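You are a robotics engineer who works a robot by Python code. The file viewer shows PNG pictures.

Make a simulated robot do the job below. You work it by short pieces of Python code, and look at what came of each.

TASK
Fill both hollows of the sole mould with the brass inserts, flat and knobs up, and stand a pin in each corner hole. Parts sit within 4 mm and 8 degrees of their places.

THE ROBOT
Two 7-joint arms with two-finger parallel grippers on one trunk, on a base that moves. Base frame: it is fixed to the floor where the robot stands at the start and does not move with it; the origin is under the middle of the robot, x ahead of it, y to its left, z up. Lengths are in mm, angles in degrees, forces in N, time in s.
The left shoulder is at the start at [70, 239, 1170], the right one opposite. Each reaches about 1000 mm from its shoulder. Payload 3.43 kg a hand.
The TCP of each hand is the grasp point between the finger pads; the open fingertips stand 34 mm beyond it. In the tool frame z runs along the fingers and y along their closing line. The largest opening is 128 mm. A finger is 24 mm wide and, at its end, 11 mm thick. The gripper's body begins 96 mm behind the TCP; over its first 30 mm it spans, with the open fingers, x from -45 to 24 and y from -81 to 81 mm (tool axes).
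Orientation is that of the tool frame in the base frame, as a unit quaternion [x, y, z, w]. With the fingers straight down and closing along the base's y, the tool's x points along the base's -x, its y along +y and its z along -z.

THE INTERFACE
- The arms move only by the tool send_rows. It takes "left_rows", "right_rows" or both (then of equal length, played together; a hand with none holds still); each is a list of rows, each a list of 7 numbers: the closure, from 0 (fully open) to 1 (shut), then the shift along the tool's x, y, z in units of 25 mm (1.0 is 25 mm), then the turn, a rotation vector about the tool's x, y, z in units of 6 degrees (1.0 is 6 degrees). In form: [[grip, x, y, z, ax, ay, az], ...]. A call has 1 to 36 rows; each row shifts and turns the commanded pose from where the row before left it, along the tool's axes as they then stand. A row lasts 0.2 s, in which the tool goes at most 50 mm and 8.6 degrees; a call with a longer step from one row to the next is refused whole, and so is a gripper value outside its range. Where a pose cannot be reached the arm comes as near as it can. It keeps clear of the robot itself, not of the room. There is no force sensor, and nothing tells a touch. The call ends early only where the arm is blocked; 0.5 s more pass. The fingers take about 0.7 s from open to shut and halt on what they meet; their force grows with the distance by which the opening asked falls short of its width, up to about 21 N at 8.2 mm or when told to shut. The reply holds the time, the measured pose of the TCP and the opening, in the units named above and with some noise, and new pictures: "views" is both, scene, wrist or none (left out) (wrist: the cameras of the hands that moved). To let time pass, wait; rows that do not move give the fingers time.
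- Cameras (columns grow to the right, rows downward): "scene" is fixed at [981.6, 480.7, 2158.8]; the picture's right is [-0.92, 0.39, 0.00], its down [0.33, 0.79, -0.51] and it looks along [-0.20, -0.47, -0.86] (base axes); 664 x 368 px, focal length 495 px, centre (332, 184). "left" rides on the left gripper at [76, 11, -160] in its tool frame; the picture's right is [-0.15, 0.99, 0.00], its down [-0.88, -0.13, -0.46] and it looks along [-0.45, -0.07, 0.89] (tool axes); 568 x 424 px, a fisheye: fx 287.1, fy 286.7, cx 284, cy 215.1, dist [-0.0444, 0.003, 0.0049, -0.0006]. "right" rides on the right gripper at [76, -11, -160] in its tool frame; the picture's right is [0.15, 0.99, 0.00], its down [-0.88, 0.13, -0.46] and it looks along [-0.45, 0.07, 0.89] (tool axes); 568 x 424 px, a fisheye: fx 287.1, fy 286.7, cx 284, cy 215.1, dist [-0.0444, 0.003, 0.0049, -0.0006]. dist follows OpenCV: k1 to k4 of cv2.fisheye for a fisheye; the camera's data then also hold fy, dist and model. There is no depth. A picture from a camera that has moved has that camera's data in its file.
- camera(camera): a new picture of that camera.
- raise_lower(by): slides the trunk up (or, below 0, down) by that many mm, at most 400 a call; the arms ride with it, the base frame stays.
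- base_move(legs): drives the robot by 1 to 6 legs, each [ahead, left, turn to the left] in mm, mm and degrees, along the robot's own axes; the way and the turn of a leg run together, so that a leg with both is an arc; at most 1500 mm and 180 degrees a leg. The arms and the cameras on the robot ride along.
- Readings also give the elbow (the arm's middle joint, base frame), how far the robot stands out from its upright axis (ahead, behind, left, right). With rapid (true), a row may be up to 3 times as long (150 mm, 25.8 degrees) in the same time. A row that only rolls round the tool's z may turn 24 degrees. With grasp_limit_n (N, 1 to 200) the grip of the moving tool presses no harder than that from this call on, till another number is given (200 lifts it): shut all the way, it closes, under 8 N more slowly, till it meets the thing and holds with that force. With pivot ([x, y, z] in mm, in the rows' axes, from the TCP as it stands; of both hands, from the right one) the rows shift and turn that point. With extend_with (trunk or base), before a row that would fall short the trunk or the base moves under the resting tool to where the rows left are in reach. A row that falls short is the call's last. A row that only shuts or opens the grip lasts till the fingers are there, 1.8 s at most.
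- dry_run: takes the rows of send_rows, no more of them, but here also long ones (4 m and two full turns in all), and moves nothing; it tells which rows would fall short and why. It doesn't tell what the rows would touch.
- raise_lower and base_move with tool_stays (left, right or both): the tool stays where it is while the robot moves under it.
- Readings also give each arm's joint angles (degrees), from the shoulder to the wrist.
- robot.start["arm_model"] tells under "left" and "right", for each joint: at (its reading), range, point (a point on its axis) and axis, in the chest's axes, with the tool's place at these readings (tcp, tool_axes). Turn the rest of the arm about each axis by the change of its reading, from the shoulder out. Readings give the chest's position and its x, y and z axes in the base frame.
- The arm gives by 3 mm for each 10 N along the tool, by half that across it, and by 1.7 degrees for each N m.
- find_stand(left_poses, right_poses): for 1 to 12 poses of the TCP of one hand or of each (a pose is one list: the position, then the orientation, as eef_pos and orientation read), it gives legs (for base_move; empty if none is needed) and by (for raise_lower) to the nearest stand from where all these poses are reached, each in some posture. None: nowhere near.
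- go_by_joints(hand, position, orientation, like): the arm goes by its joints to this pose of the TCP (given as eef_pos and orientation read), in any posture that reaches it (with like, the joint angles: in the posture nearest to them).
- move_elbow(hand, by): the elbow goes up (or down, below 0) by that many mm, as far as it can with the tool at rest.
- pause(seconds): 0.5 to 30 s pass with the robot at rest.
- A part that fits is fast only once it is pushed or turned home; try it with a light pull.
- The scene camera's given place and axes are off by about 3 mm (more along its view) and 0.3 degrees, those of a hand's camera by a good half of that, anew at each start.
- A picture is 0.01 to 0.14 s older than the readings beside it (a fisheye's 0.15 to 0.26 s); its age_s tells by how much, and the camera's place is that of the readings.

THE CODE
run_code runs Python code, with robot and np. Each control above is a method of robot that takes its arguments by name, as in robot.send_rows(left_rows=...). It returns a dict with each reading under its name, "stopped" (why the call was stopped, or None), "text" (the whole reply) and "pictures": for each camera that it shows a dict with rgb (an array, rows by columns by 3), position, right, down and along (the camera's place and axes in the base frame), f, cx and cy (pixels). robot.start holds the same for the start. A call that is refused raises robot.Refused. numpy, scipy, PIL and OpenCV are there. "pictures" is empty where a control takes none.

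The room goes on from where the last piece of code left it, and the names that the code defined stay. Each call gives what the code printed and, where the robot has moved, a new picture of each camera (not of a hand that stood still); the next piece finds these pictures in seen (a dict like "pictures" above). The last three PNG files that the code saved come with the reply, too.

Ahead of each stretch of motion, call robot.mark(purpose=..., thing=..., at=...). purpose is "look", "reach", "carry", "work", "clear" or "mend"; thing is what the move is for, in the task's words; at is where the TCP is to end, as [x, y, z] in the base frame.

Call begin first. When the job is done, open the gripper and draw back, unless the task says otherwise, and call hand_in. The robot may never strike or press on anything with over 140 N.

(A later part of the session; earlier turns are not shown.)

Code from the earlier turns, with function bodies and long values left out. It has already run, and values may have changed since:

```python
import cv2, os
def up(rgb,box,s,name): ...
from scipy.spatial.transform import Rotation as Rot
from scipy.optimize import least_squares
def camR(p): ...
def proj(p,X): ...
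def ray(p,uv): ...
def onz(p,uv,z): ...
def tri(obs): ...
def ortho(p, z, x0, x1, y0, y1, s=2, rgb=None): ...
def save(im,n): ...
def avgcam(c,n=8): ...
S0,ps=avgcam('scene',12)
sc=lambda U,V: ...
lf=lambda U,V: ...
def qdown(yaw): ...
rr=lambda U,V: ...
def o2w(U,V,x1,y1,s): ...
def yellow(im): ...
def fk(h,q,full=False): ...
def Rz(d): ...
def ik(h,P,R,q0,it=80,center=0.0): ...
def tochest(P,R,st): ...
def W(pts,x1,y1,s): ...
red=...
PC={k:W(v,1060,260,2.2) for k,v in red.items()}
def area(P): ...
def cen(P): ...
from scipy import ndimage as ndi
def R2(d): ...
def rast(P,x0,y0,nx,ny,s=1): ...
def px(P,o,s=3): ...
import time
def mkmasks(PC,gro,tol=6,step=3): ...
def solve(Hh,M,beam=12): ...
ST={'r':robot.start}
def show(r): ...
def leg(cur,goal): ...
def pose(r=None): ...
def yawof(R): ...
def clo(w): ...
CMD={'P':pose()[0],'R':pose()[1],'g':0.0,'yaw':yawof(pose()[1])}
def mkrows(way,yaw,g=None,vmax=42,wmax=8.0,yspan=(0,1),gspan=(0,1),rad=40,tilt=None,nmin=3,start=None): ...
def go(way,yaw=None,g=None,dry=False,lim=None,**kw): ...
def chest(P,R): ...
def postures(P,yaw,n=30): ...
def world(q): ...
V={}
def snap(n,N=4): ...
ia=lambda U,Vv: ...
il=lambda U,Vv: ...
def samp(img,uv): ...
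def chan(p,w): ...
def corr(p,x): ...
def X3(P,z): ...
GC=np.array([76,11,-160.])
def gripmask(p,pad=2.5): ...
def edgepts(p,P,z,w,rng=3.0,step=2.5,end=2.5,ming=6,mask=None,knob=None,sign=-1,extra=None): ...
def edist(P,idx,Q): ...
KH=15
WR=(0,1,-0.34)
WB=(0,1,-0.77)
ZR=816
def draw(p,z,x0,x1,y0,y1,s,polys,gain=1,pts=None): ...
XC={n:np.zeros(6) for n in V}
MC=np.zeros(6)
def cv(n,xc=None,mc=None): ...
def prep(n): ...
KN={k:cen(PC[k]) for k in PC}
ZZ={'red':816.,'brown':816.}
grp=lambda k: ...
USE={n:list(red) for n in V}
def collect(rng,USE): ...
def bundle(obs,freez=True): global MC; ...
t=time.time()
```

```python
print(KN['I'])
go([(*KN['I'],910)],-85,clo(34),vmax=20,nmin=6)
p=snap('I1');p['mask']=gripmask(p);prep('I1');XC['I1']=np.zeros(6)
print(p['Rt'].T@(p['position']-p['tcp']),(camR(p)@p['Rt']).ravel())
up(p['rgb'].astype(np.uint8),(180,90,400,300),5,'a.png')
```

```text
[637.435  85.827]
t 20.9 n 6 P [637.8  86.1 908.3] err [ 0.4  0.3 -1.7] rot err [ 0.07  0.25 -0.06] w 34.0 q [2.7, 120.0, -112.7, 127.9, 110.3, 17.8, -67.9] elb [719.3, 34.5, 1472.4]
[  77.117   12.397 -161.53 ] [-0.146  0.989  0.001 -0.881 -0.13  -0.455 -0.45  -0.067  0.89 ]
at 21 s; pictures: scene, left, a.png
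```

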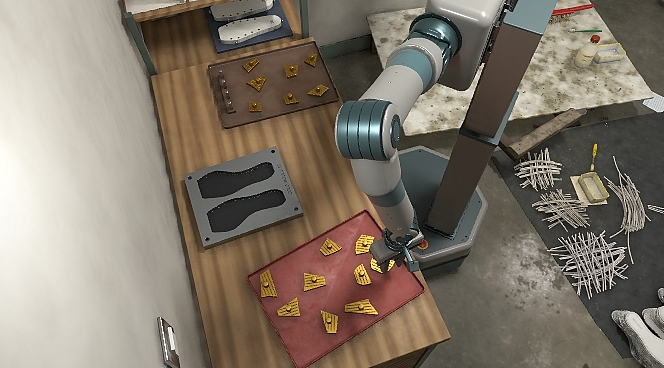

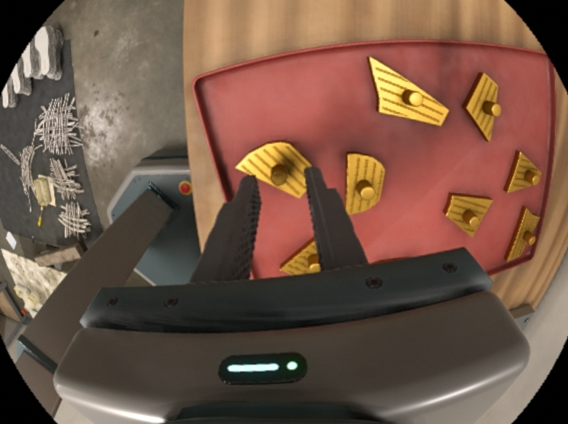

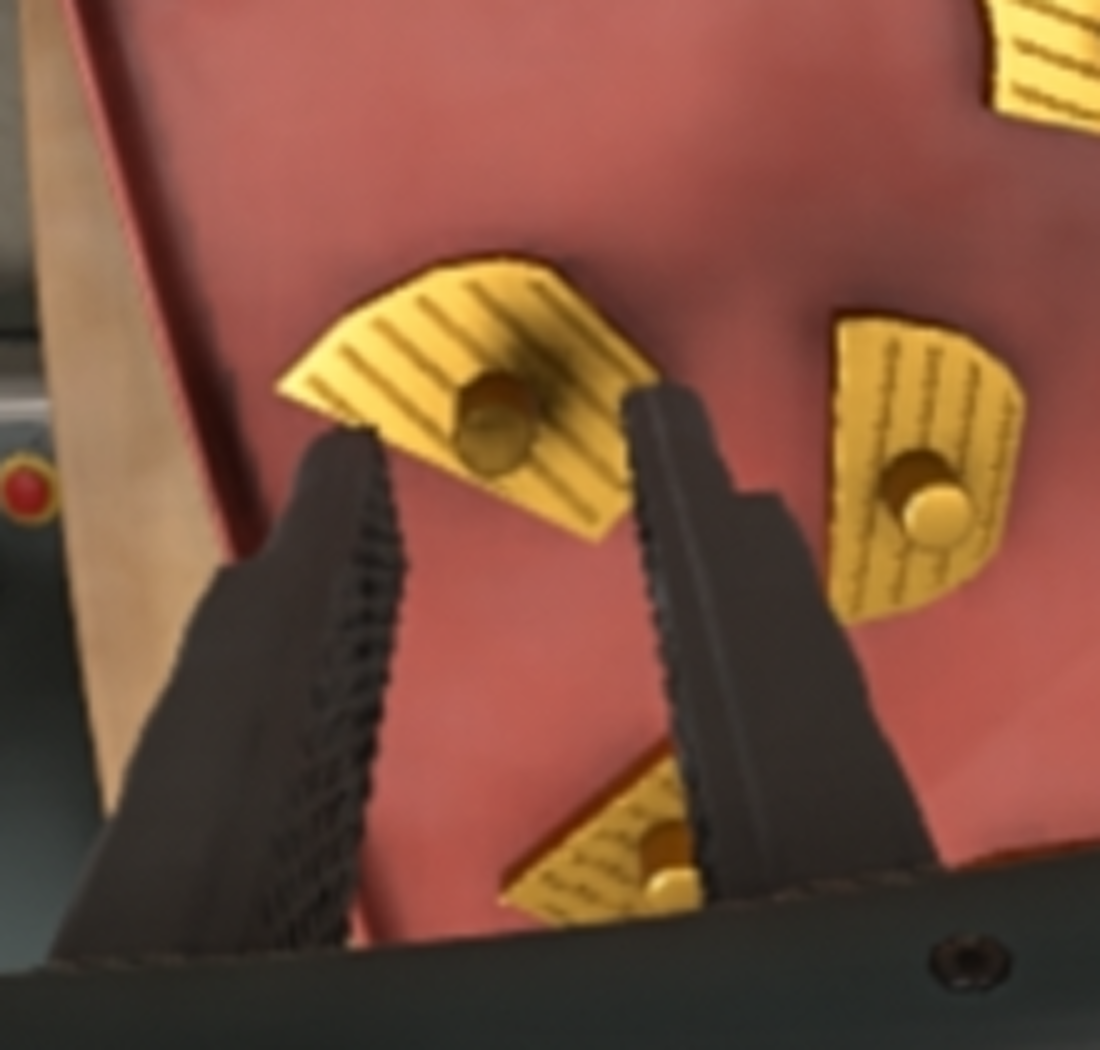

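```python
RC=np.array([[-0.1458,0.9893,0],[-0.8808,-0.1298,-0.4553],[-0.4504,-0.0664,0.8903]]);u_,s_,vt_=np.linalg.svd(RC);RC=u_@vt_
GC=np.array([76,11.2,-160.])
def toolpose(p):
    Rt=camR(p).T@RC; return p['position']-Rt@GC,Rt
for n in('start','I0','I1'):
    P,Rt=toolpose(V[n]);print(n,P,V[n]['tcp'],yawof(Rt),np.degrees(Rt[:2,2]),yawof(V[n]['Rt']),np.degrees(V[n]['Rt'][:2,2]))
    V[n]['tcp0']=V[n]['tcp'];V[n]['tcp'],V[n]['Rt']=P,Rt
def toolcam(mc):
    p={k:V['I1'][k] for k in('f','fy','cx','cy','dist','model')};p['position']=GC.copy();p['right'],p['down'],p['along']=RC
    return corr(p,mc)
def zoom(p,box,s,lines=(),gain=1,gamma=1,pts=()):
    x0,y0,x1,y1=box; im=cv2.resize(np.ascontiguousarray(p['rgb'][y0:y1,x0:x1]).astype(np.float32),None,fx=s,fy=s,interpolation=cv2.INTER_CUBIC)
    im=np.clip(255*(np.clip(im,0,255)*gain/255)**gamma,0,255).astype(np.uint8).copy()
    f=lambda uv:np.round(((np.asarray(uv)-[x0,y0]+0.5)*s-0.5)*16).astype(np.int32)
    for L in lines: cv2.polylines(im,[f(L)],False,(0,255,255),1,cv2.LINE_AA,4)
    for q in pts: cv2.circle(im,tuple(f(q).tolist()),24,(255,0,255),-1,cv2.LINE_AA,4)
    return im
def fl(w,mc):
    c=toolcam(mc);out=[]
    for s in(-1,1):
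        zs=np.linspace(-60,34,12)
        out.append(proj(c,np.array([[12,s*w/2,z] for z in zs]+[[-12,s*w/2,z] for z in zs[::-1]])))
    return out
save(zoom(V['I1'],(220,150,350,290),8,fl(34,np.zeros(6)),gamma=0.6),'a.png')
save(np.hstack([zoom(V['start'],(120,150,230,300),6,fl(128,np.zeros(6)),gamma=0.7),zoom(V['start'],(350,140,470,290),6,fl(128,np.zeros(6)),gamma=0.7)]),'b.png')
```

```text
start [ 689.816   25.831 1121.387] [ 689.5   24.8 1120. ] 0.05359745347343767 [0.074 0.057] -0.0 [0.    0.115]
I0 [639.876  76.561 984.583] [639.9  74.9 985.1] -85.08463824474352 [0.08  0.158] -85.05623959805578 [-0.091  0.239]
I1 [638.769  87.318 909.83 ] [637.8  86.1 908.3] -85.08131733926409 [-0.283  0.071] -85.05627909320768 [-0.246  0.07 ]
at 21 s; pictures: a.png, b.png
```

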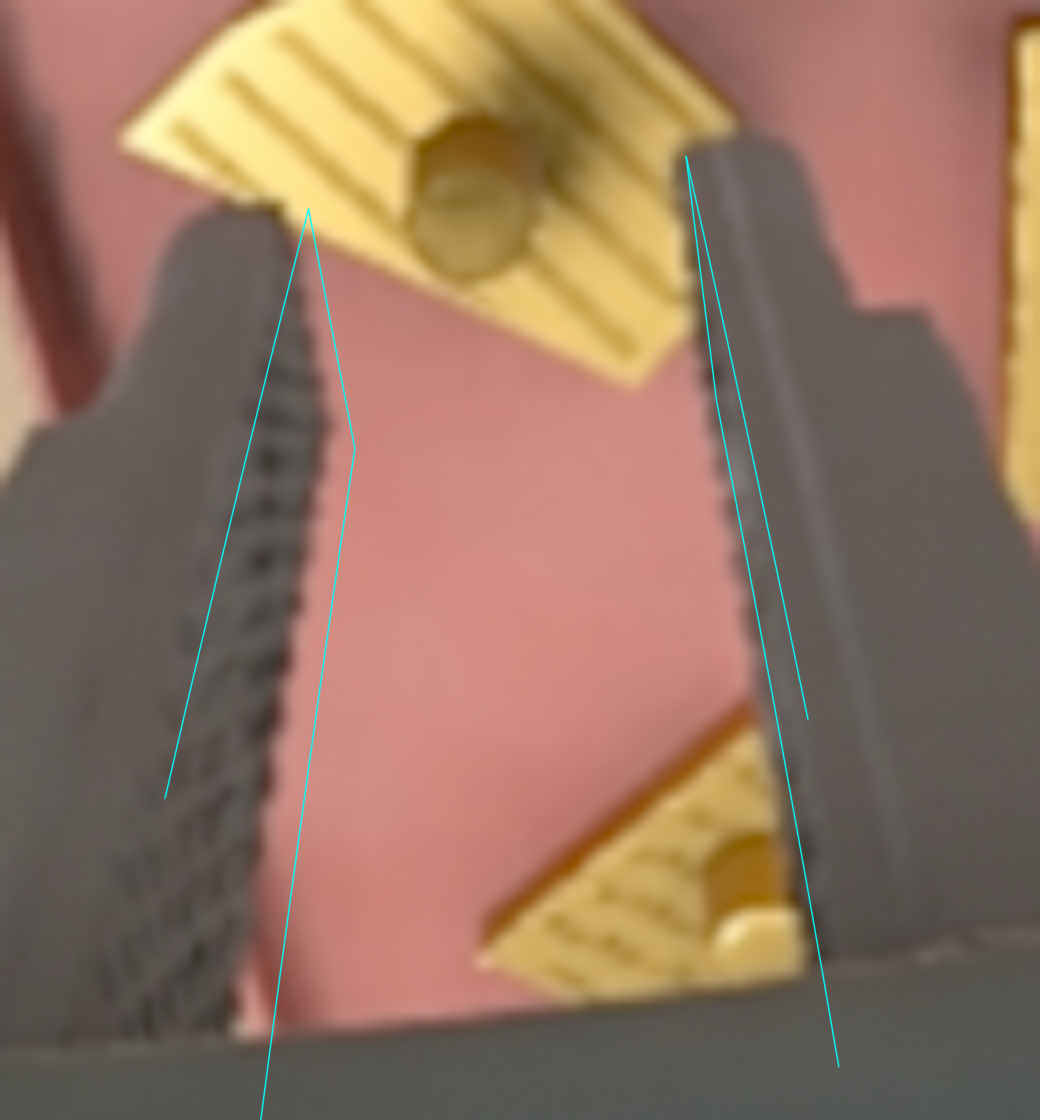

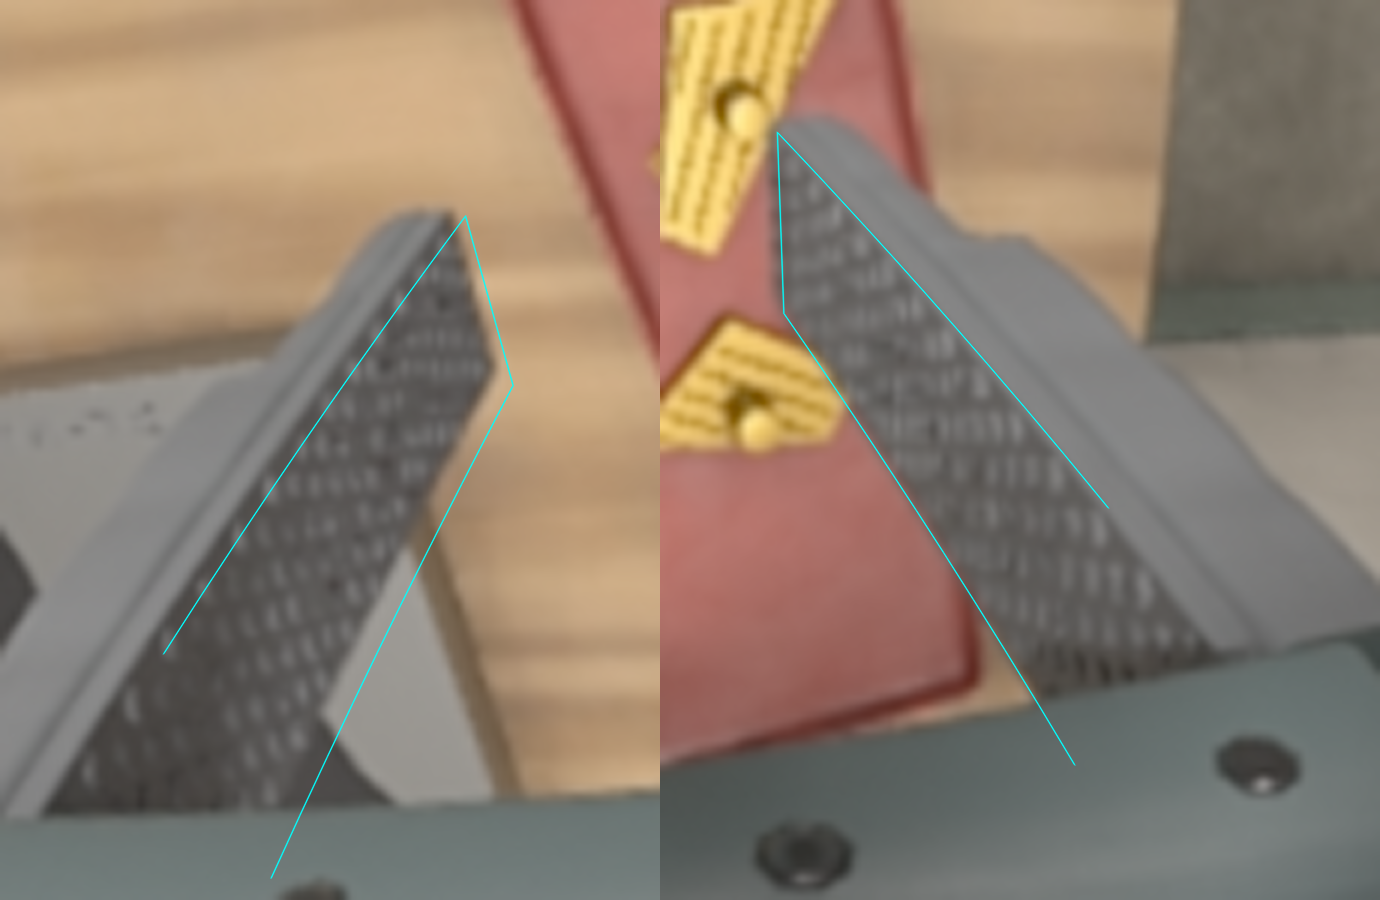

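```python
z2=lambda U,Vv,x0,y0,s:np.array([x0+(U+.5)/s-.5,y0+(Vv+.5)/s-.5])
FC=[(128,1,-1,z2(453,212,120,150,6)),(128,-1,-1,z2(494,367,120,150,6)),(128,1,1,z2(772-660,124,350,140,6)),(128,-1,1,z2(775-660,296,350,140,6)),
(34,1,-1,z2(283,207,220,150,8)),(34,-1,-1,z2(330,430,220,150,8)),(34,1,1,z2(677,152,220,150,8))]
FE=[(34,-1,-1,z2(290,660,220,150,8)),(34,-1,-1,z2(240,990,220,150,8)),(34,-1,1,z2(740,600,220,150,8)),(34,-1,1,z2(800,930,220,150,8)),
(128,-1,-1,z2(430,500,120,150,6)),(128,-1,-1,z2(325,705,120,150,6)),(128,1,-1,z2(215,565,120,150,6)),(128,1,-1,z2(45,808,120,150,6)),
(128,-1,1,z2(1042-660,692,350,140,6)),(128,-1,1,z2(900-660,478,350,140,6)),(128,1,1,z2(1215-660,648,350,140,6)),(128,1,1,z2(1000-660,390,350,140,6))]
def fres(x):
    c=toolcam(x[:6]);hx,dw,zt=x[6:];o=[]
    for w,sx,sy,uv in FC: o+=list((proj(c,[sx*hx,sy*(w/2+dw),zt])-uv)/0.6)
    for w,sx,sy,uv in FE:
        d=ray(c,uv);n=np.cross(d,[0,0,1]);n/=np.linalg.norm(n);o.append(n@(np.array([sx*hx,sy*(w/2+dw),0])-c['position'])/0.35)
    return np.r_[o,x[:3]/1.8,x[3:6]/0.2,(hx-12)/1,dw/0.5,(zt-34)/0.7]
s=least_squares(fres,np.r_[np.zeros(6),12,0,34]);print(s.x,s.fun.round(1));CV_=np.linalg.inv(s.jac.T@s.jac);print(np.sqrt(np.diag(CV_)))
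MC0=s.x[:6].copy();MCI=np.linalg.cholesky(np.linalg.inv(CV_[:6,:6])).T
def bundle(obs,fixpoly=False):
    global MC
    ks=sorted({o[1] for o in obs});ns=sorted({o[0] for o in obs})
    x0=np.r_[ZZ['red'],ZZ['brown'],MC,np.concatenate([XC[n] for n in ns]),np.concatenate([PC[k].ravel() for k in ks])]
    iv={n:8+6*i for i,n in enumerate(ns)};ip={};j=8+6*len(ns)
    for k in ks: ip[k]=j;j+=PC[k].size
    sig=np.r_[30,30,[1.7]*3,[0.17]*3,np.concatenate([[3,3,5,.3,.3,.3] if n=='scene' else ([2,2,2,.2,.2,.2] if n.startswith('R_') else [.8,.8,.8,.09,.09,.09]) for n in ns]),np.full(len(x0)-8-6*len(ns),6.)]
    mu=x0.copy();mu[2:8+6*len(ns)]=0;mu[2:8]=MC0
    Wp=np.diag(1/sig);Wp[2:8,2:8]=MCI; x=x0.copy()
    for it in range(4):
        H=Wp.T@Wp;g=H@(x-mu);cost=0
        cams={}
        for n in ns:
            xc=x[iv[n]:iv[n]+6];cams[n]=[cv(n,xc,x[2:8])]+[cv(n,xc,x[2:8]+0.01*e) for e in np.eye(6)]+[cv(n,xc+0.01*e,x[2:8]) for e in np.eye(6)]
        for n,k,E in obs:
            iz=0 if k in red else 1;P=x[ip[k]:ip[k]+PC[k].size].reshape(-1,2);idx=E[:,0].astype(int);wt=E[:,3]/0.6
            Q=onz(cams[n][0],E[:,1:3],x[iz])[:,:2];r=edist(P,idx,Q)
            J=[edist(P,idx,onz(cams[n][0],E[:,1:3],x[iz]+0.01)[:,:2])]+[edist(P,idx,onz(c,E[:,1:3],x[iz])[:,:2]) for c in cams[n][1:]]+[edist(P+0.01*e.reshape(-1,2),idx,Q) for e in np.eye(P.size)]
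            J=(np.array(J)-r).T/0.01; cols=np.r_[iz,2:8,iv[n]:iv[n]+6,ip[k]:ip[k]+P.size]
            w=wt**2/(1+(r*wt/0.7)**2); H[np.ix_(cols,cols)]+=J.T@(J*w[:,None]); g[cols]+=J.T@(w*r);cost+=(w*r*r).sum()
        x=x-np.linalg.solve(H,g)
    ZZ['red'],ZZ['brown']=x[:2];MC=x[2:8].copy()
    for n in ns: XC[n]=x[iv[n]:iv[n]+6].copy()
    for k in ks: PC[k]=x[ip[k]:ip[k]+PC[k].size].reshape(-1,2).copy();KN[k]=cen(PC[k])
    print('cost',round(cost),'z',x[:2].round(2),'+-',np.sqrt(np.diag(np.linalg.inv(H))[:2]),'MC',MC.round(2))
USE['I1']=list(red)
for n in('start','I0','I1'): V[n]['mask']=gripmask(V[n])
for rng in(4,3,2,1.5):
    obs=collect(rng,USE);bundle(obs)
print({n:XC[n].round(2) for n in XC})
save(np.hstack([draw(cv(n),ZZ['red'],580,1020,-100,210,2.6,[PC[k] for k in red]) for n in('I1','start')]),'a.png')
```

```text
[-0.923  1.235 -0.287 -0.073 -0.119  0.105 11.087  0.448 34.043] [-0.2  0.8  0.8  1.1 -1.   0.9  0.  -0.3  1.  -0.2  0.4 -0.5 -0.5 -0.2  0.8  0.3  1.1  0.7 -0.8 -0.7 -2.3  0.9 -1.1  0.  -0.6  0.6 -0.5  0.7 -0.2 -0.4 -0.6  0.5 -0.9  0.9  0.1]
[0.449 0.452 1.    0.116 0.142 0.13  0.139 0.181 0.662]
cost 168 z [828.93 816.  ] +- [ 1.415 30.   ] MC [-0.7   1.61 -0.15  0.07 -0.18  0.08]
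cost 162 z [828.91 816.  ] +- [ 1.412 30.   ] MC [-0.63  1.42 -0.07  0.01 -0.21  0.07]
cost 158 z [828.82 816.  ] +- [ 1.412 30.   ] MC [-0.63  1.44 -0.06  0.01 -0.21  0.08]
cost 150 z [828.79 816.  ] +- [ 1.412 30.   ] MC [-0.63  1.44 -0.05  0.01 -0.21  0.08]
{'start': array([-1.11,  0.34, -1.06,  0.  ,  0.07,  0.04]), 'I0': array([ 0.91, -0.63, -0.95, -0.04,  0.04,  0.03]), 'scene': array([ 0.31,  2.61,  4.39,  0.3 , -0.12, -0.44]), 'I1': array([ 0.19,  0.12,  1.9 , -0.05, -0.03, -0.01])}
at 21 s; pictures: a.png
```

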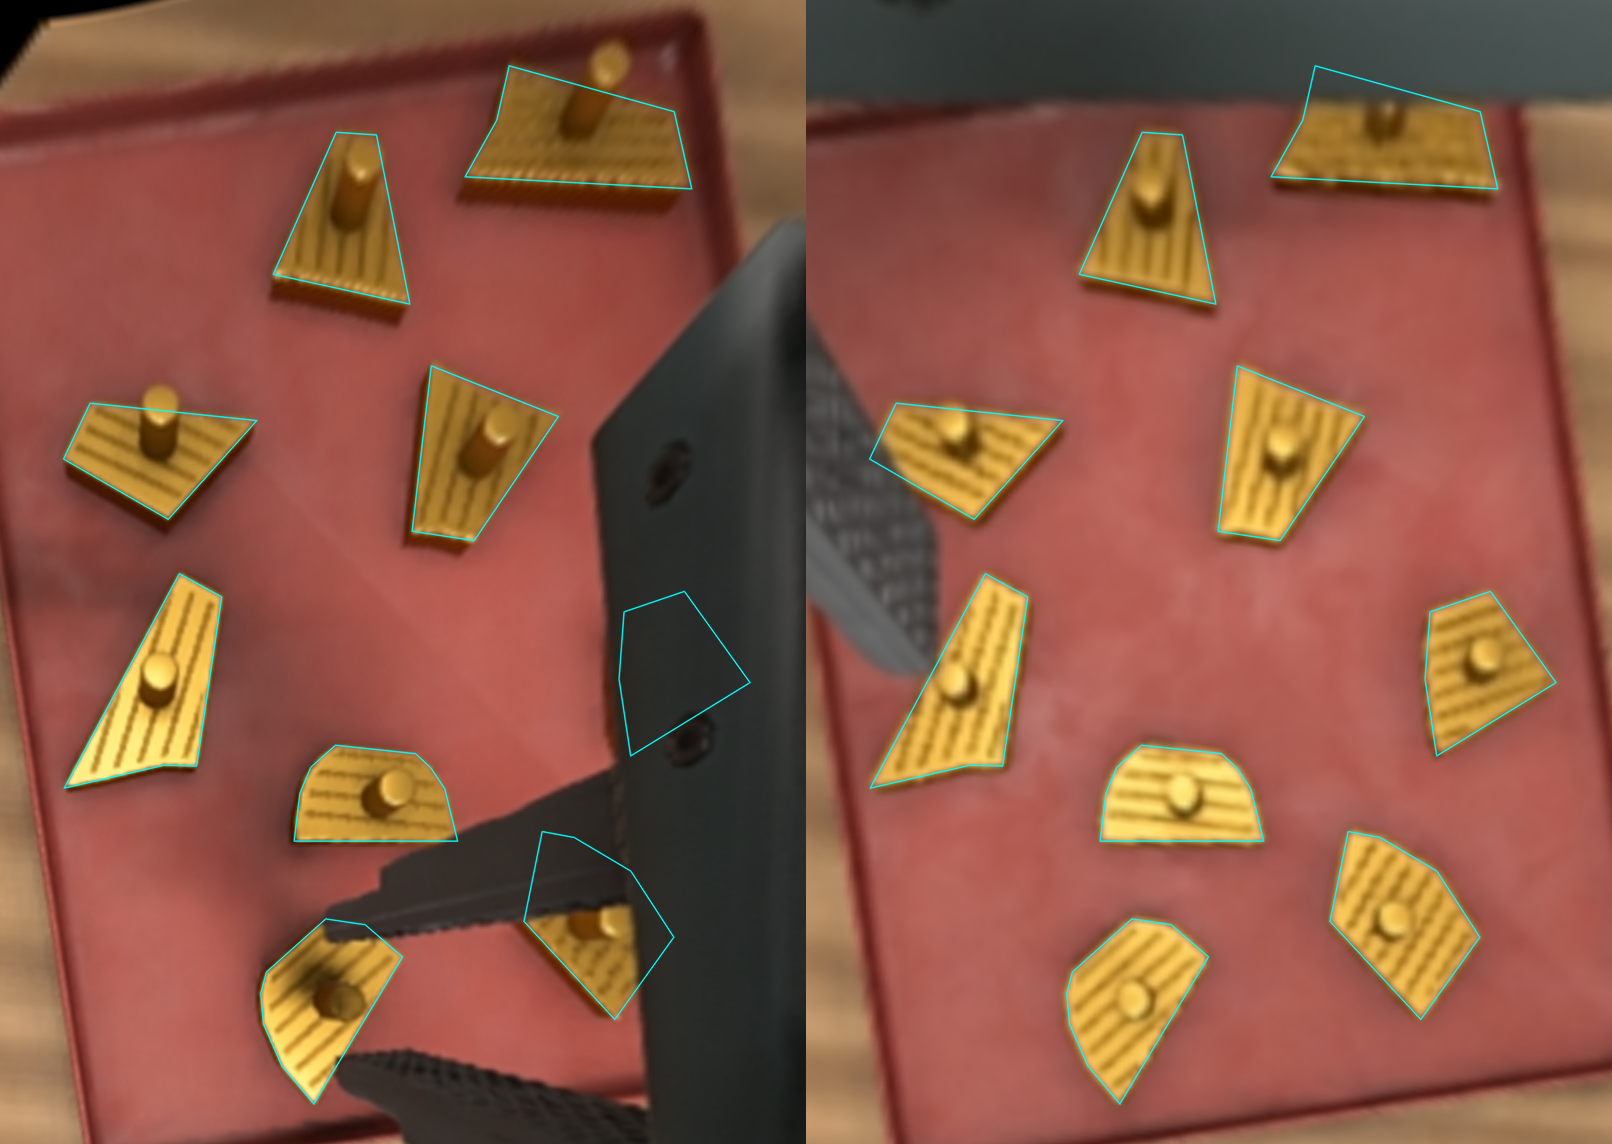

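```python
a=zoom(V['start'],(70,205,140,275),12,gain=2.2,gamma=0.8); b=zoom(S0,(225,150,295,220),12,gain=2.2,gamma=0.8)
save(np.hstack([a,b]),'a.png')
sc_=cv('scene')
# profile across the hollow walls in the scene view
m=ortho(sc_,842,770,1090,-460,-160,4).mean(2)
for x in(880,900,920):
    i=int((1090-x)*4); print(x,np.round(m[i-30:i+30].mean(0)[::4]).astype(int)[10:260].tolist())
```

```text
880 [50, 41, 40, 45, 52, 57, 57, 53, 46, 43, 52, 77, 110, 137, 150, 149, 142, 136, 134, 133, 133, 133, 133, 133, 133, 132, 132, 132, 132, 132, 132, 132, 132, 132, 132, 132, 131, 131, 131, 131, 131, 131, 131, 131, 130, 130, 130, 130, 130, 130, 130, 129, 129, 128, 128, 129, 132, 137, 142, 142, 134, 115, 89, 63, 44, 35, 35, 39, 44, 48, 49, 49, 49, 49, 49, 49, 49, 49, 49, 49, 49, 48, 48, 49, 49, 49, 49, 49, 49, 49, 49, 49, 49, 49, 49, 49, 49, 48, 48, 48, 48, 47, 47, 47, 47, 47, 47, 47, 47, 47, 48, 48, 46, 42, 37, 32, 28, 24, 19, 14, 15, 29, 57, 91, 120, 136, 139, 134, 127, 122, 120, 120, 120, 120, 120, 120, 120, 120, 119, 119, 119, 119, 119, 119, 119, 119, 119, 118, 118, 118, 118, 118, 118, 117, 117, 118, 121, 126, 131, 133, 125, 106, 80, 54, 36, 28, 30, 35, 41, 44, 46, 46, 46, 46, 45, 45, 45, 45, 45, 45, 45, 45, 45, 45, 45, 45, 45, 45, 45, 45, 45, 45, 45, 45, 45, 45, 45, 45, 45, 44, 44, 43, 43, 43, 44, 45, 45, 42, 37, 32, 31, 35, 42, 49, 50, 46, 37, 27, 22, 25, 40, 65, 93, 115, 126, 127, 123, 118, 114, 112, 111, 110, 111, 111, 111, 111, 111, 111, 111, 110, 110, 110, 110, 110, 110, 110, 110, 110, 110, 110]
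900 [68, 52, 44, 44, 50, 56, 60, 58, 53, 50, 55, 72, 97, 123, 140, 145, 142, 136, 132, 131, 131, 131, 131, 131, 131, 130, 130, 130, 130, 130, 130, 129, 129, 129, 129, 129, 129, 129, 129, 129, 129, 128, 128, 128, 128, 128, 128, 128, 128, 128, 127, 127, 127, 127, 126, 126, 126, 126, 126, 128, 134, 141, 145, 137, 117, 89, 60, 39, 30, 32, 39, 45, 48, 49, 48, 48, 48, 48, 48, 48, 48, 48, 47, 48, 48, 48, 48, 49, 49, 49, 48, 48, 48, 48, 48, 49, 49, 49, 48, 48, 47, 47, 47, 46, 46, 46, 46, 46, 45, 43, 40, 40, 47, 58, 69, 70, 60, 40, 18, 8, 15, 37, 69, 100, 123, 134, 134, 130, 125, 121, 119, 118, 118, 118, 118, 118, 118, 118, 118, 118, 118, 118, 117, 117, 117, 117, 117, 117, 117, 117, 117, 116, 116, 116, 116, 116, 116, 119, 123, 129, 133, 128, 111, 85, 57, 36, 27, 28, 34, 40, 44, 46, 46, 46, 45, 45, 44, 44, 44, 44, 44, 45, 45, 45, 45, 45, 45, 45, 45, 45, 45, 45, 45, 45, 45, 45, 45, 44, 44, 43, 43, 43, 43, 43, 43, 41, 39, 38, 40, 45, 53, 57, 56, 49, 39, 28, 18, 14, 20, 39, 69, 101, 126, 137, 133, 123, 114, 109, 108, 109, 109, 110, 110, 110, 110, 110, 110, 109, 109, 109, 109, 109, 109, 109, 109, 109, 109, 108, 108, 108]
920 [67, 54, 45, 43, 47, 52, 56, 57, 54, 49, 49, 58, 77, 102, 126, 140, 143, 138, 133, 129, 128, 128, 128, 128, 128, 128, 128, 128, 128, 127, 127, 127, 127, 127, 127, 127, 127, 127, 126, 126, 126, 126, 127, 126, 126, 126, 126, 126, 125, 125, 125, 125, 125, 125, 125, 125, 124, 124, 124, 123, 124, 128, 136, 145, 144, 127, 96, 62, 36, 26, 29, 38, 45, 48, 49, 48, 48, 48, 48, 48, 48, 47, 47, 47, 47, 47, 47, 48, 48, 48, 48, 48, 48, 48, 48, 48, 48, 48, 48, 47, 47, 47, 46, 46, 45, 45, 45, 45, 45, 44, 43, 43, 42, 42, 43, 45, 49, 51, 48, 38, 25, 13, 12, 25, 50, 82, 110, 129, 136, 134, 127, 120, 117, 115, 115, 116, 116, 116, 116, 116, 116, 116, 116, 116, 116, 116, 115, 115, 115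, 115, 115, 115, 115, 114, 114, 114, 116, 122, 129, 133, 129, 111, 83, 54, 33, 25, 28, 35, 40, 43, 44, 45, 45, 45, 44, 44, 44, 44, 44, 44, 44, 45, 45, 45, 45, 45, 45, 45, 45, 45, 45, 45, 45, 45, 45, 45, 44, 44, 43, 43, 43, 43, 42, 42, 42, 41, 40, 39, 39, 41, 46, 51, 52, 49, 40, 27, 14, 7, 11, 26, 51, 79, 103, 118, 123, 121, 117, 113, 111, 110, 109, 109, 109, 108, 108, 108, 108, 108, 108, 108, 108, 108, 108, 108, 108, 108, 108, 107, 107, 107]
at 21 s; pictures: a.png
```

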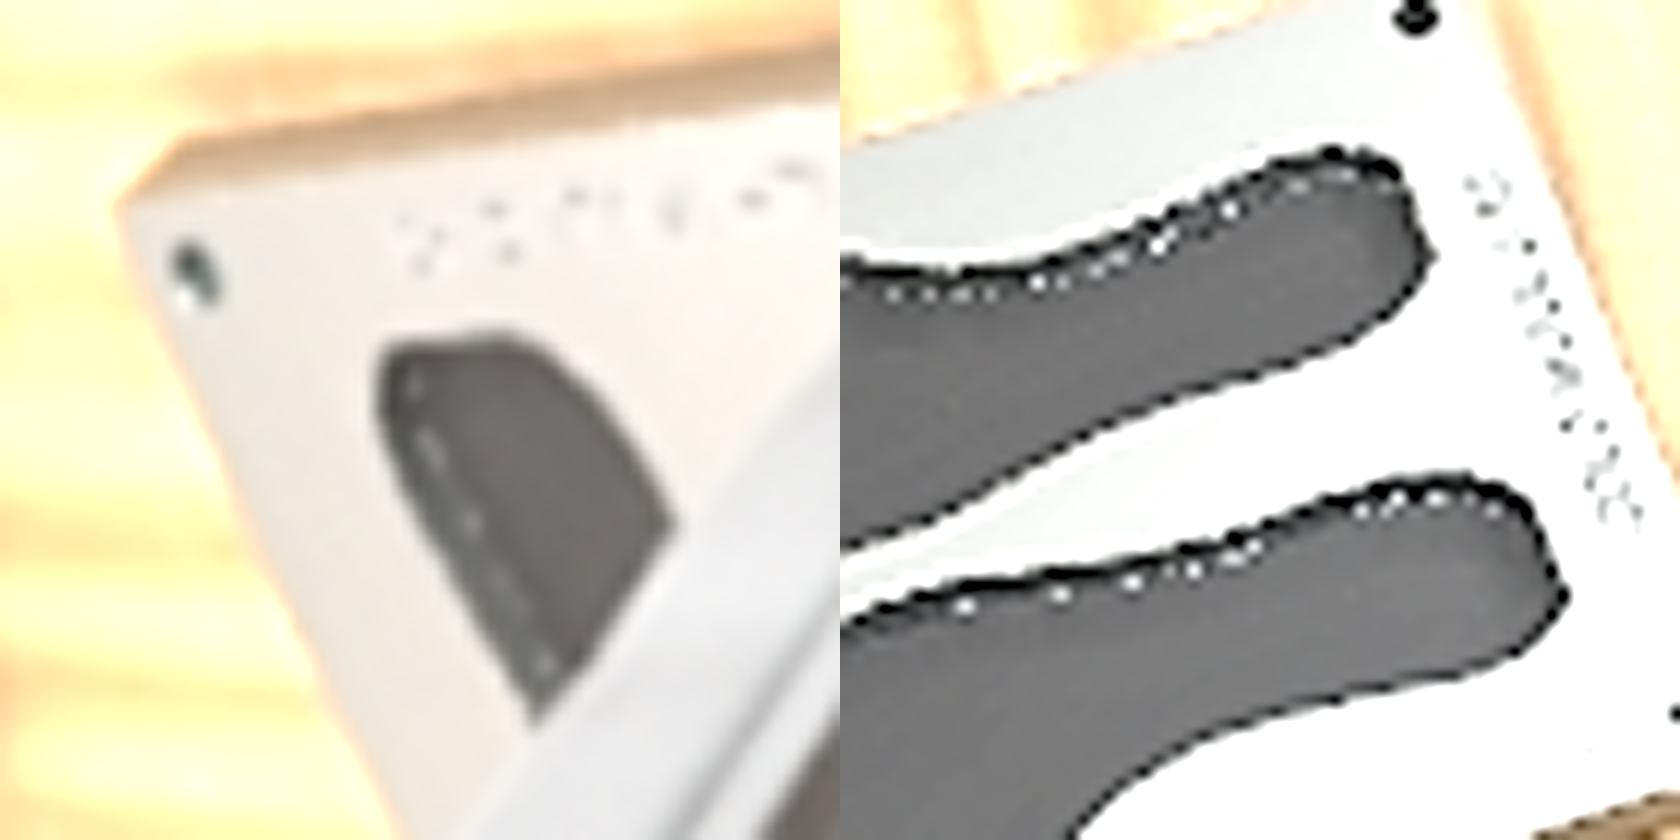

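```python
def ctool(c):
    tc=toolcam(MC); Rt=camR(c).T@camR(tc); return c['position']-Rt@tc['position'],Rt
def circ(c,r,z,n=40): t=np.linspace(0,2*np.pi,n); return np.c_[c[0]+r*np.cos(t),c[1]+r*np.sin(t),np.full(n,z)]
def loop(P,z,n=6):
    Q=np.vstack([P,P[:1]]); t=np.linspace(0,len(P),len(P)*n+1); return X3(np.c_[np.interp(t,range(len(Q)),Q[:,0]),np.interp(t,range(len(Q)),Q[:,1])],z)
c=cv('I1');z=ZZ['red']
P,Rt=ctool(c);print(P,CMD['P'],KN['I'],{k:round(area(PC[k])) for k in red},sum(area(PC[k]) for k in red))
L=[]
for k in'IGE': L+=[proj(c,circ(KN[k],7,z)),proj(c,circ(KN[k],7,z+15)),proj(c,loop(PC[k],z))]
save(zoom(c,(225,45,460,225),7,L),'a.png')
go([(*(CMD['P'][:2]+KN['I']-P[:2]),866)],dry=True,vmax=12)
```

```text
[639.024  87.292 911.8  ] [637.435  85.827 910.   ] [636.04   85.424] {'A': 2707, 'B': 2069, 'C': 1881, 'D': 2254, 'E': 2425, 'F': 1900, 'G': 1875, 'H': 2361, 'I': 2202} 19674.802378092532
5 every row is in reach
at 21 s; pictures: scene, a.png
```

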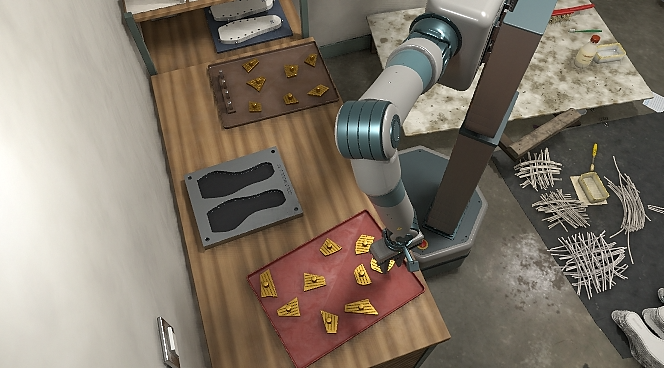

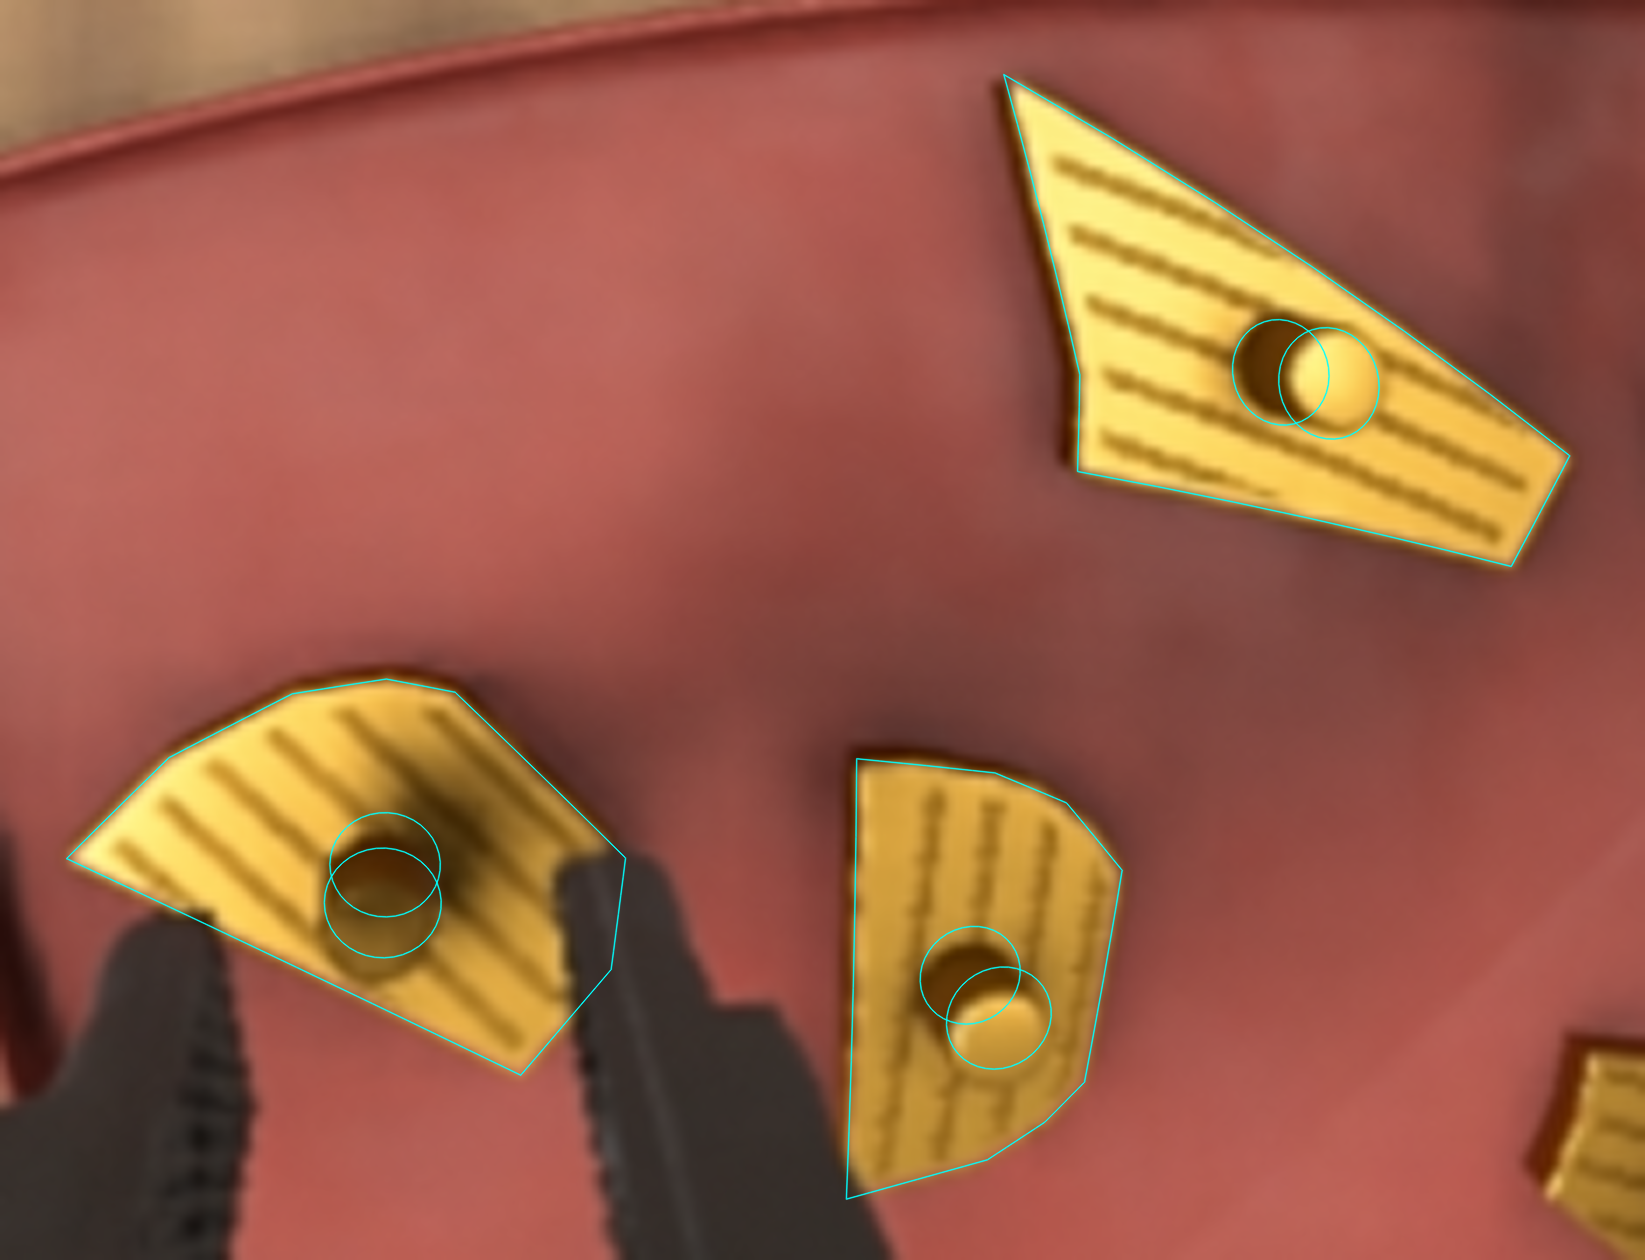

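```python
def knobscore(c,z,K,r=7.0,h=16.0):
    img=chan(c,(0.5,0.5,0)); C=c['position'];s=(C[2]-z)/(C[2]-z-h)
    K=np.atleast_2d(K); v=C[:2]-K.mean(0);a0=np.arctan2(v[1],v[0]); t=a0+np.radians(np.linspace(-80,80,17)); U=np.c_[np.cos(t),np.sin(t)]
    Kt=C[:2]+(K-C[:2])*s
    def S(Q):
        uv=proj(c,X3(Q,z)); return np.log(np.maximum(samp(img,uv),8)),uv
    e=0.7
    a,uv=S(K[:,None]+U*(r+e));b,_=S(K[:,None]+U*(r-e));c1,uv2=S(Kt[:,None]+U*(r*s-e));d,_=S(Kt[:,None]+U*(r*s+e))
    if c.get('mask') is not None:
        ok=lambda uv:1-c['mask'][np.clip(uv[len(uv)//2,:,1].round().astype(int),0,423),np.clip(uv[len(uv)//2,:,0].round().astype(int),0,567)]
        return ((a-b)*ok(uv)).mean(1)+((c1-d)*ok(uv2)).mean(1)
    return (a-b).mean(1)+(c1-d).mean(1)
def fitknob(cs,z,K0,r=7,h=16,R=6):
    for R_,st in((R,0.5),(0.7,0.1)):
        g=np.arange(-R_,R_+1e-6,st);G=K0+np.stack(np.meshgrid(g,g),-1).reshape(-1,2)
        sc=sum(knobscore(c,z,G,r,h) for c in cs);K0=G[np.argmax(sc)]
    return K0,sc.max()
for n in V: chan(V[n],(0.5,0.5,0))
cs=[cv(n) for n in('start','I0','I1')]
for r_,h_ in[(7,14),(7,15),(7,16),(7,17),(7,18),(6.5,16),(7.5,16)]:
    print(r_,h_,sum(fitknob(cs,ZZ['red'],cen(PC[k]),r_,h_)[1] for k in'BCDEG'))
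KO={}
for k in red:
    K,sc=fitknob(cs,ZZ['red'],cen(PC[k]));KO[k]=K;print(k,K,K-cen(PC[k]),round(sc,2))
c=cv('I1');L=[]
for k in'IGE': L+=[proj(c,circ(KO[k],7,z)),proj(c,circ(KO[k],7,z+16))]
save(zoom(c,(225,45,460,225),6,L),'a.png')
```

```text
7 14 8.939047556235986
7 15 9.675755912911697
7 16 9.99750689718419
7 17 9.76814088092385
7 18 9.247834924215526
6.5 16 10.67672535317485
7.5 16 9.068121419140889
A [972.153 -12.037] [5. 1.] 1.0
B [937.684  75.839] [ 4.5 -0.3] 1.51
C [849.675 149.299] [ 3.3 -1.9] 2.32
D [842.652  26.645] [-2.7 -2.1] 1.49
E [754.626 149.834] [1.  1.1] 2.51
F [763.469 -49.5  ] [ 0.7 -1.4] 1.2
G [712.328  63.969] [-0.3 -2.6] 2.16
H [665.084 -15.357] [-1.3  3.4] 1.69
I [635.24   82.424] [-0.8 -3. ] 1.56
at 21 s; pictures: a.png
```

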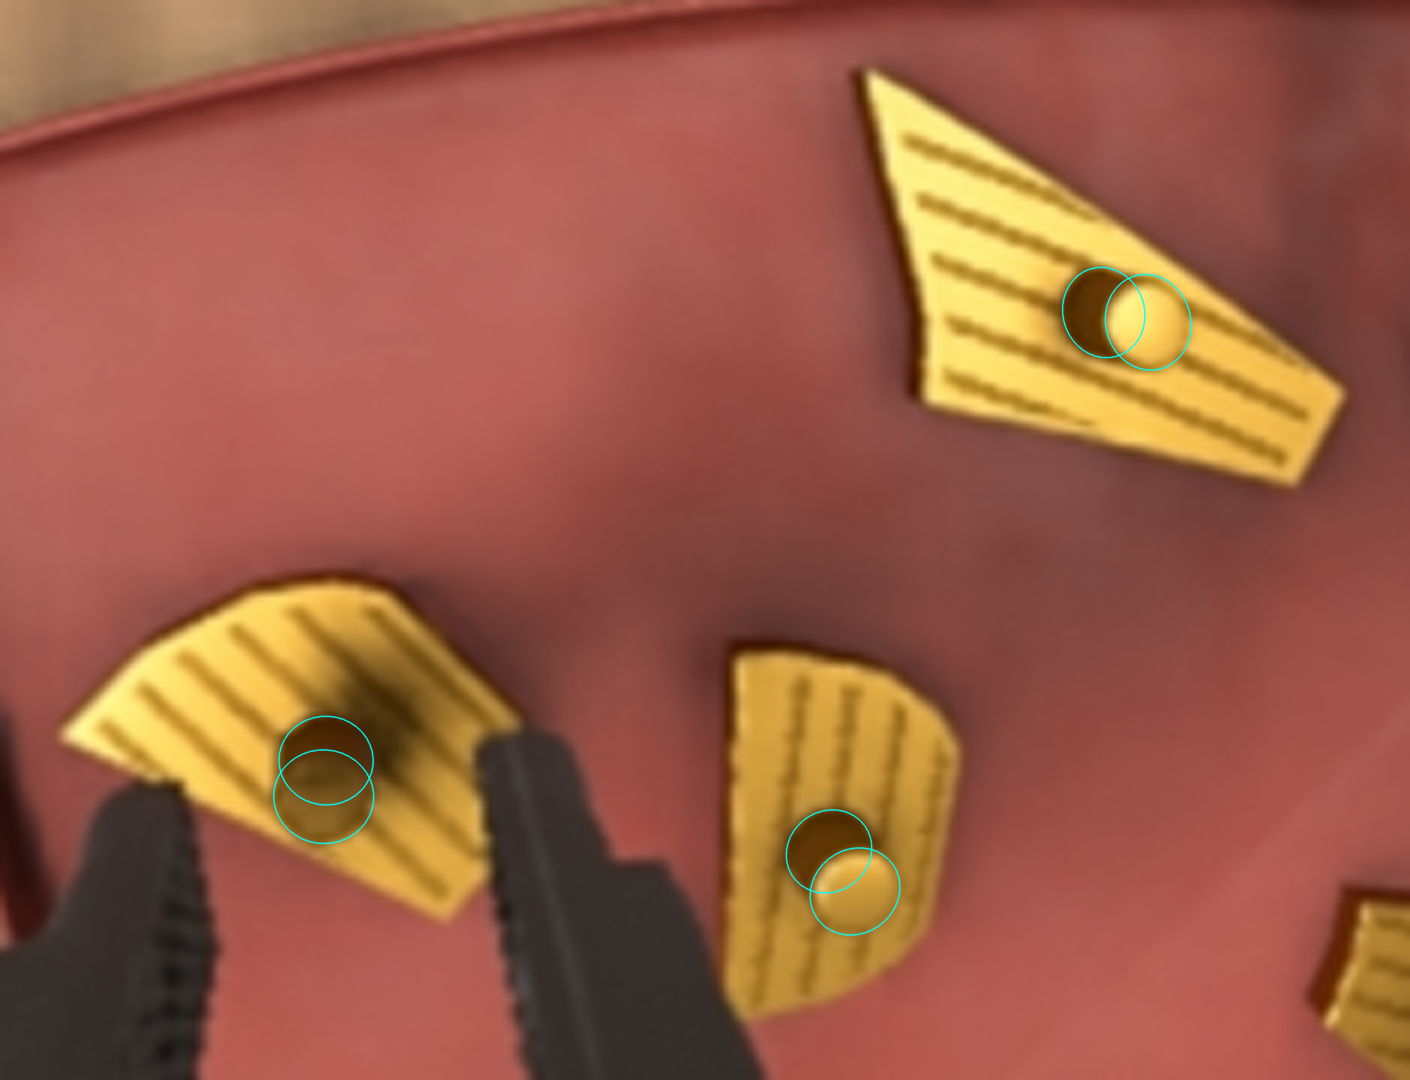

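```python
KH=16
def snap(n,N=4):
    p,_=avgcam('left',N); p['tcp0'],p['Rt0']=pose(); p['tcp'],p['Rt']=toolpose(p); p['w']=ST['r']['left_gripper_width']; p['cmd']=dict(CMD); p['q']=ST['r']['left_joint angles']
    p['mask']=gripmask(p);V[n]=p;XC[n]=np.zeros(6)
    for w in(WR,WB,(0.5,0.5,0)): chan(p,w)
    print(n,'cam-tcp - cmd',(p['tcp']-CMD['P']).round(1),'reading - cmd',(p['tcp0']-CMD['P']).round(1),'rot',np.degrees(Rot.from_matrix(p['Rt']@CMD['R'].T).as_rotvec()).round(2))
    return p
def grip(g,n=2,lim=None):
    r=robot.send_rows(left_rows=[[g,0,0,0,0,0,0]]*n,**({'grasp_limit_n':lim} if lim else {}));ST['r']=r;CMD['g']=g;print('w',r['left_gripper_width'],r['stopped'],r['time_s']);return r
P,Rt=ctool(cv('I1'))
go([(*(CMD['P'][:2]+KO['I']-P[:2]),866)],g=clo(26),vmax=12)
p=snap('I2')
grip(1,1)
p=snap('I3')
save(np.hstack([zoom(V[n],(210,120,350,260),6,gamma=0.7) for n in('I2','I3')]),'a.png')
```

```text
t 22.8 n 5 P [633.1  81.2 867.3] err [-0.6  0.2  1.3] rot err [-0.08 -0.08 -0.06] w 25.5 q [-2.0, 112.7, -109.9, 126.2, 119.0, 23.4, -74.3] elb [743.7, 31.2, 1417.0]
I2 cam-tcp - cmd [0.5 0.7 3.3] reading - cmd [-0.6  0.2  1.3] rot [-0.06 -0.   -0.18]
w 0.0 stopped in row 1 (left hand): the arm was blocked; the commanded pose is now the measured one 23.6
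I3 cam-tcp - cmd [0.4 0.3 3.3] reading - cmd [-0.7 -0.1  1.3] rot [-0.16 -0.09 -0.2 ]
at 24 s; pictures: scene, left, a.png
```

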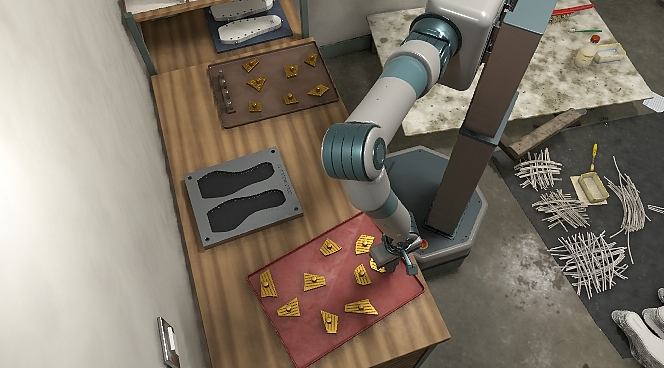

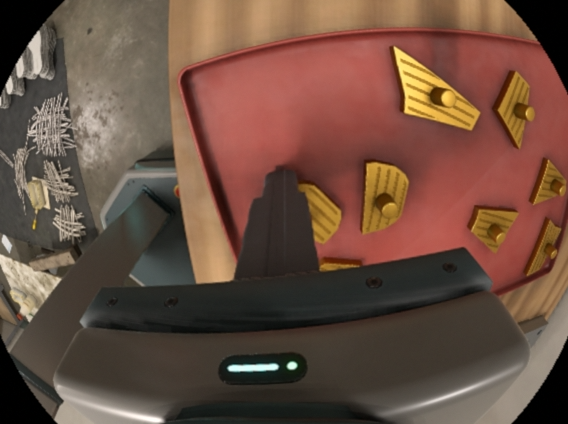

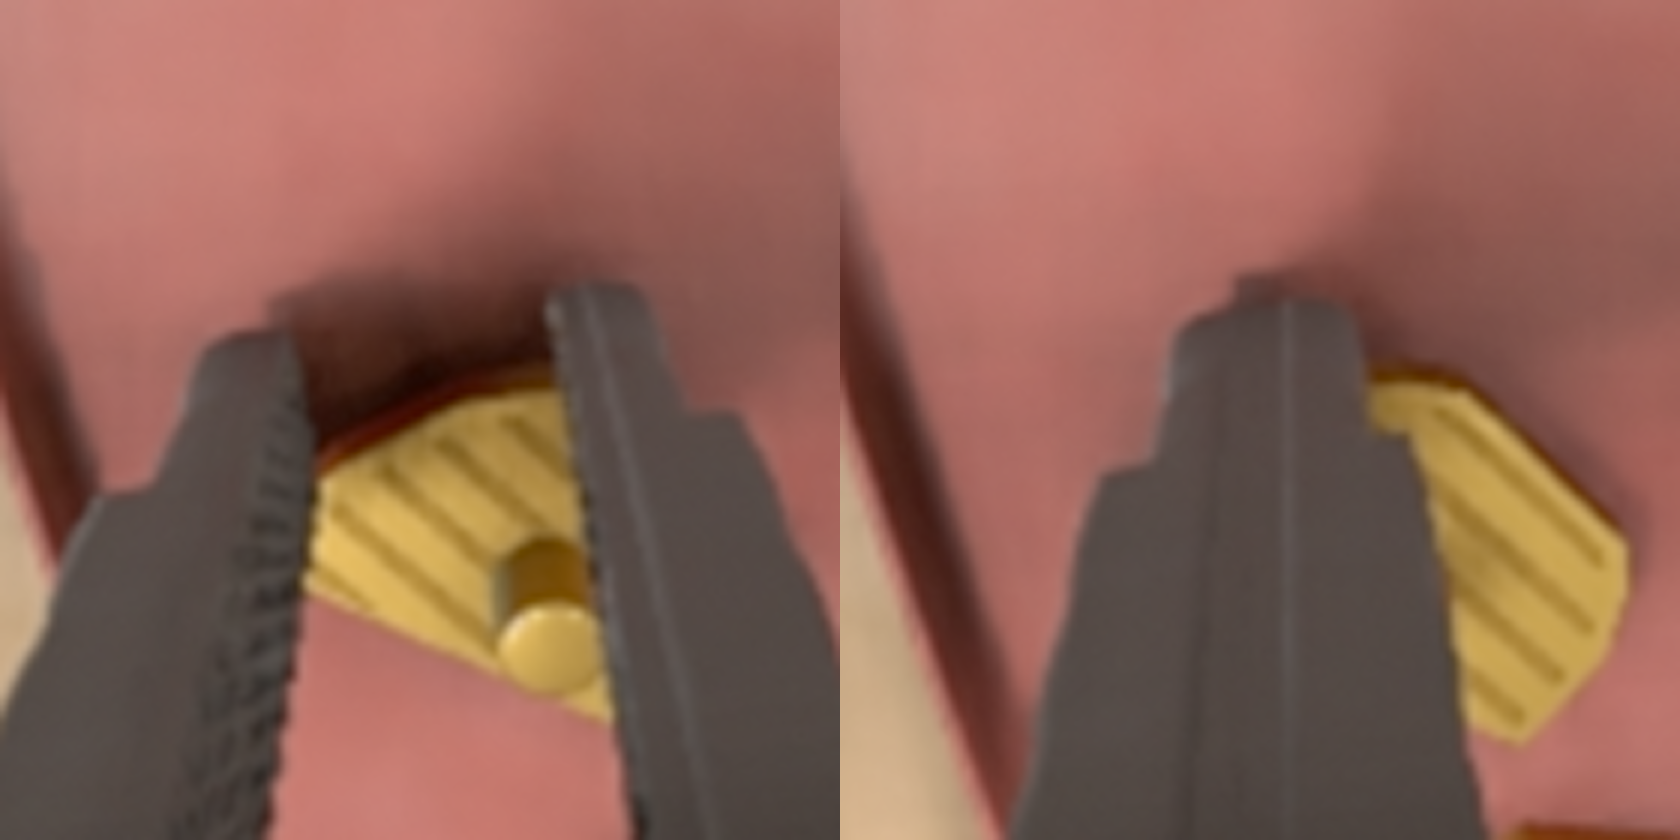

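```python
print(ST['r']['text'])
save(np.hstack([draw(cv(n),ZZ['red'],580,1020,-100,210,2.6,[PC[k] for k in red]) for n in('I2','I3')]),'a.png')
save(np.hstack([zoom(S0,(340,230,420,300),10),zoom(seen['scene'],(340,230,420,300),10)]),'b.png')
```

```text
time_s: 23.6
left_eef_pos: [633.0, 80.9, 867.3]
left_orientation: [0.677, 0.736, -0.001, 0.002]
left_gripper_width: 0.0
left_joint angles: [-1.9, 112.7, -110.0, 126.3, 118.8, 23.7, -74.3]
left_elbow: [743.7, 31.2, 1417.0]
right_eef_pos: [122.9, -930.2, 1186.0]
right_orientation: [0.423, 0.906, 0.002, -0.002]
right_gripper_width: 128.0
right_joint angles: [-5.2, 114.3, 12.4, 125.5, -66.3, 81.3, -142.6]
right_elbow: [-196.9, -828.0, 1459.3]
left joints allow a turn about the tool's z of: [110.0, -290.0]
trunk travel left (down, up): [-762.0, 178.0]
robot x, y, heading: [208.2, -336.2, -50.2]
stands out: [459.0, 299.0, 716.0, 714.0]
chest position: [209.0, -335.0, 1282.1]
chest axes: [[0.6422, -0.7665, -0.0013], [0.7665, 0.6422, 0.0], [0.0008, -0.001, 1.0]]
stopped in row 1 (left hand): the arm was blocked; the commanded pose is now the measured one
at 24 s; pictures: a.png, b.png
```

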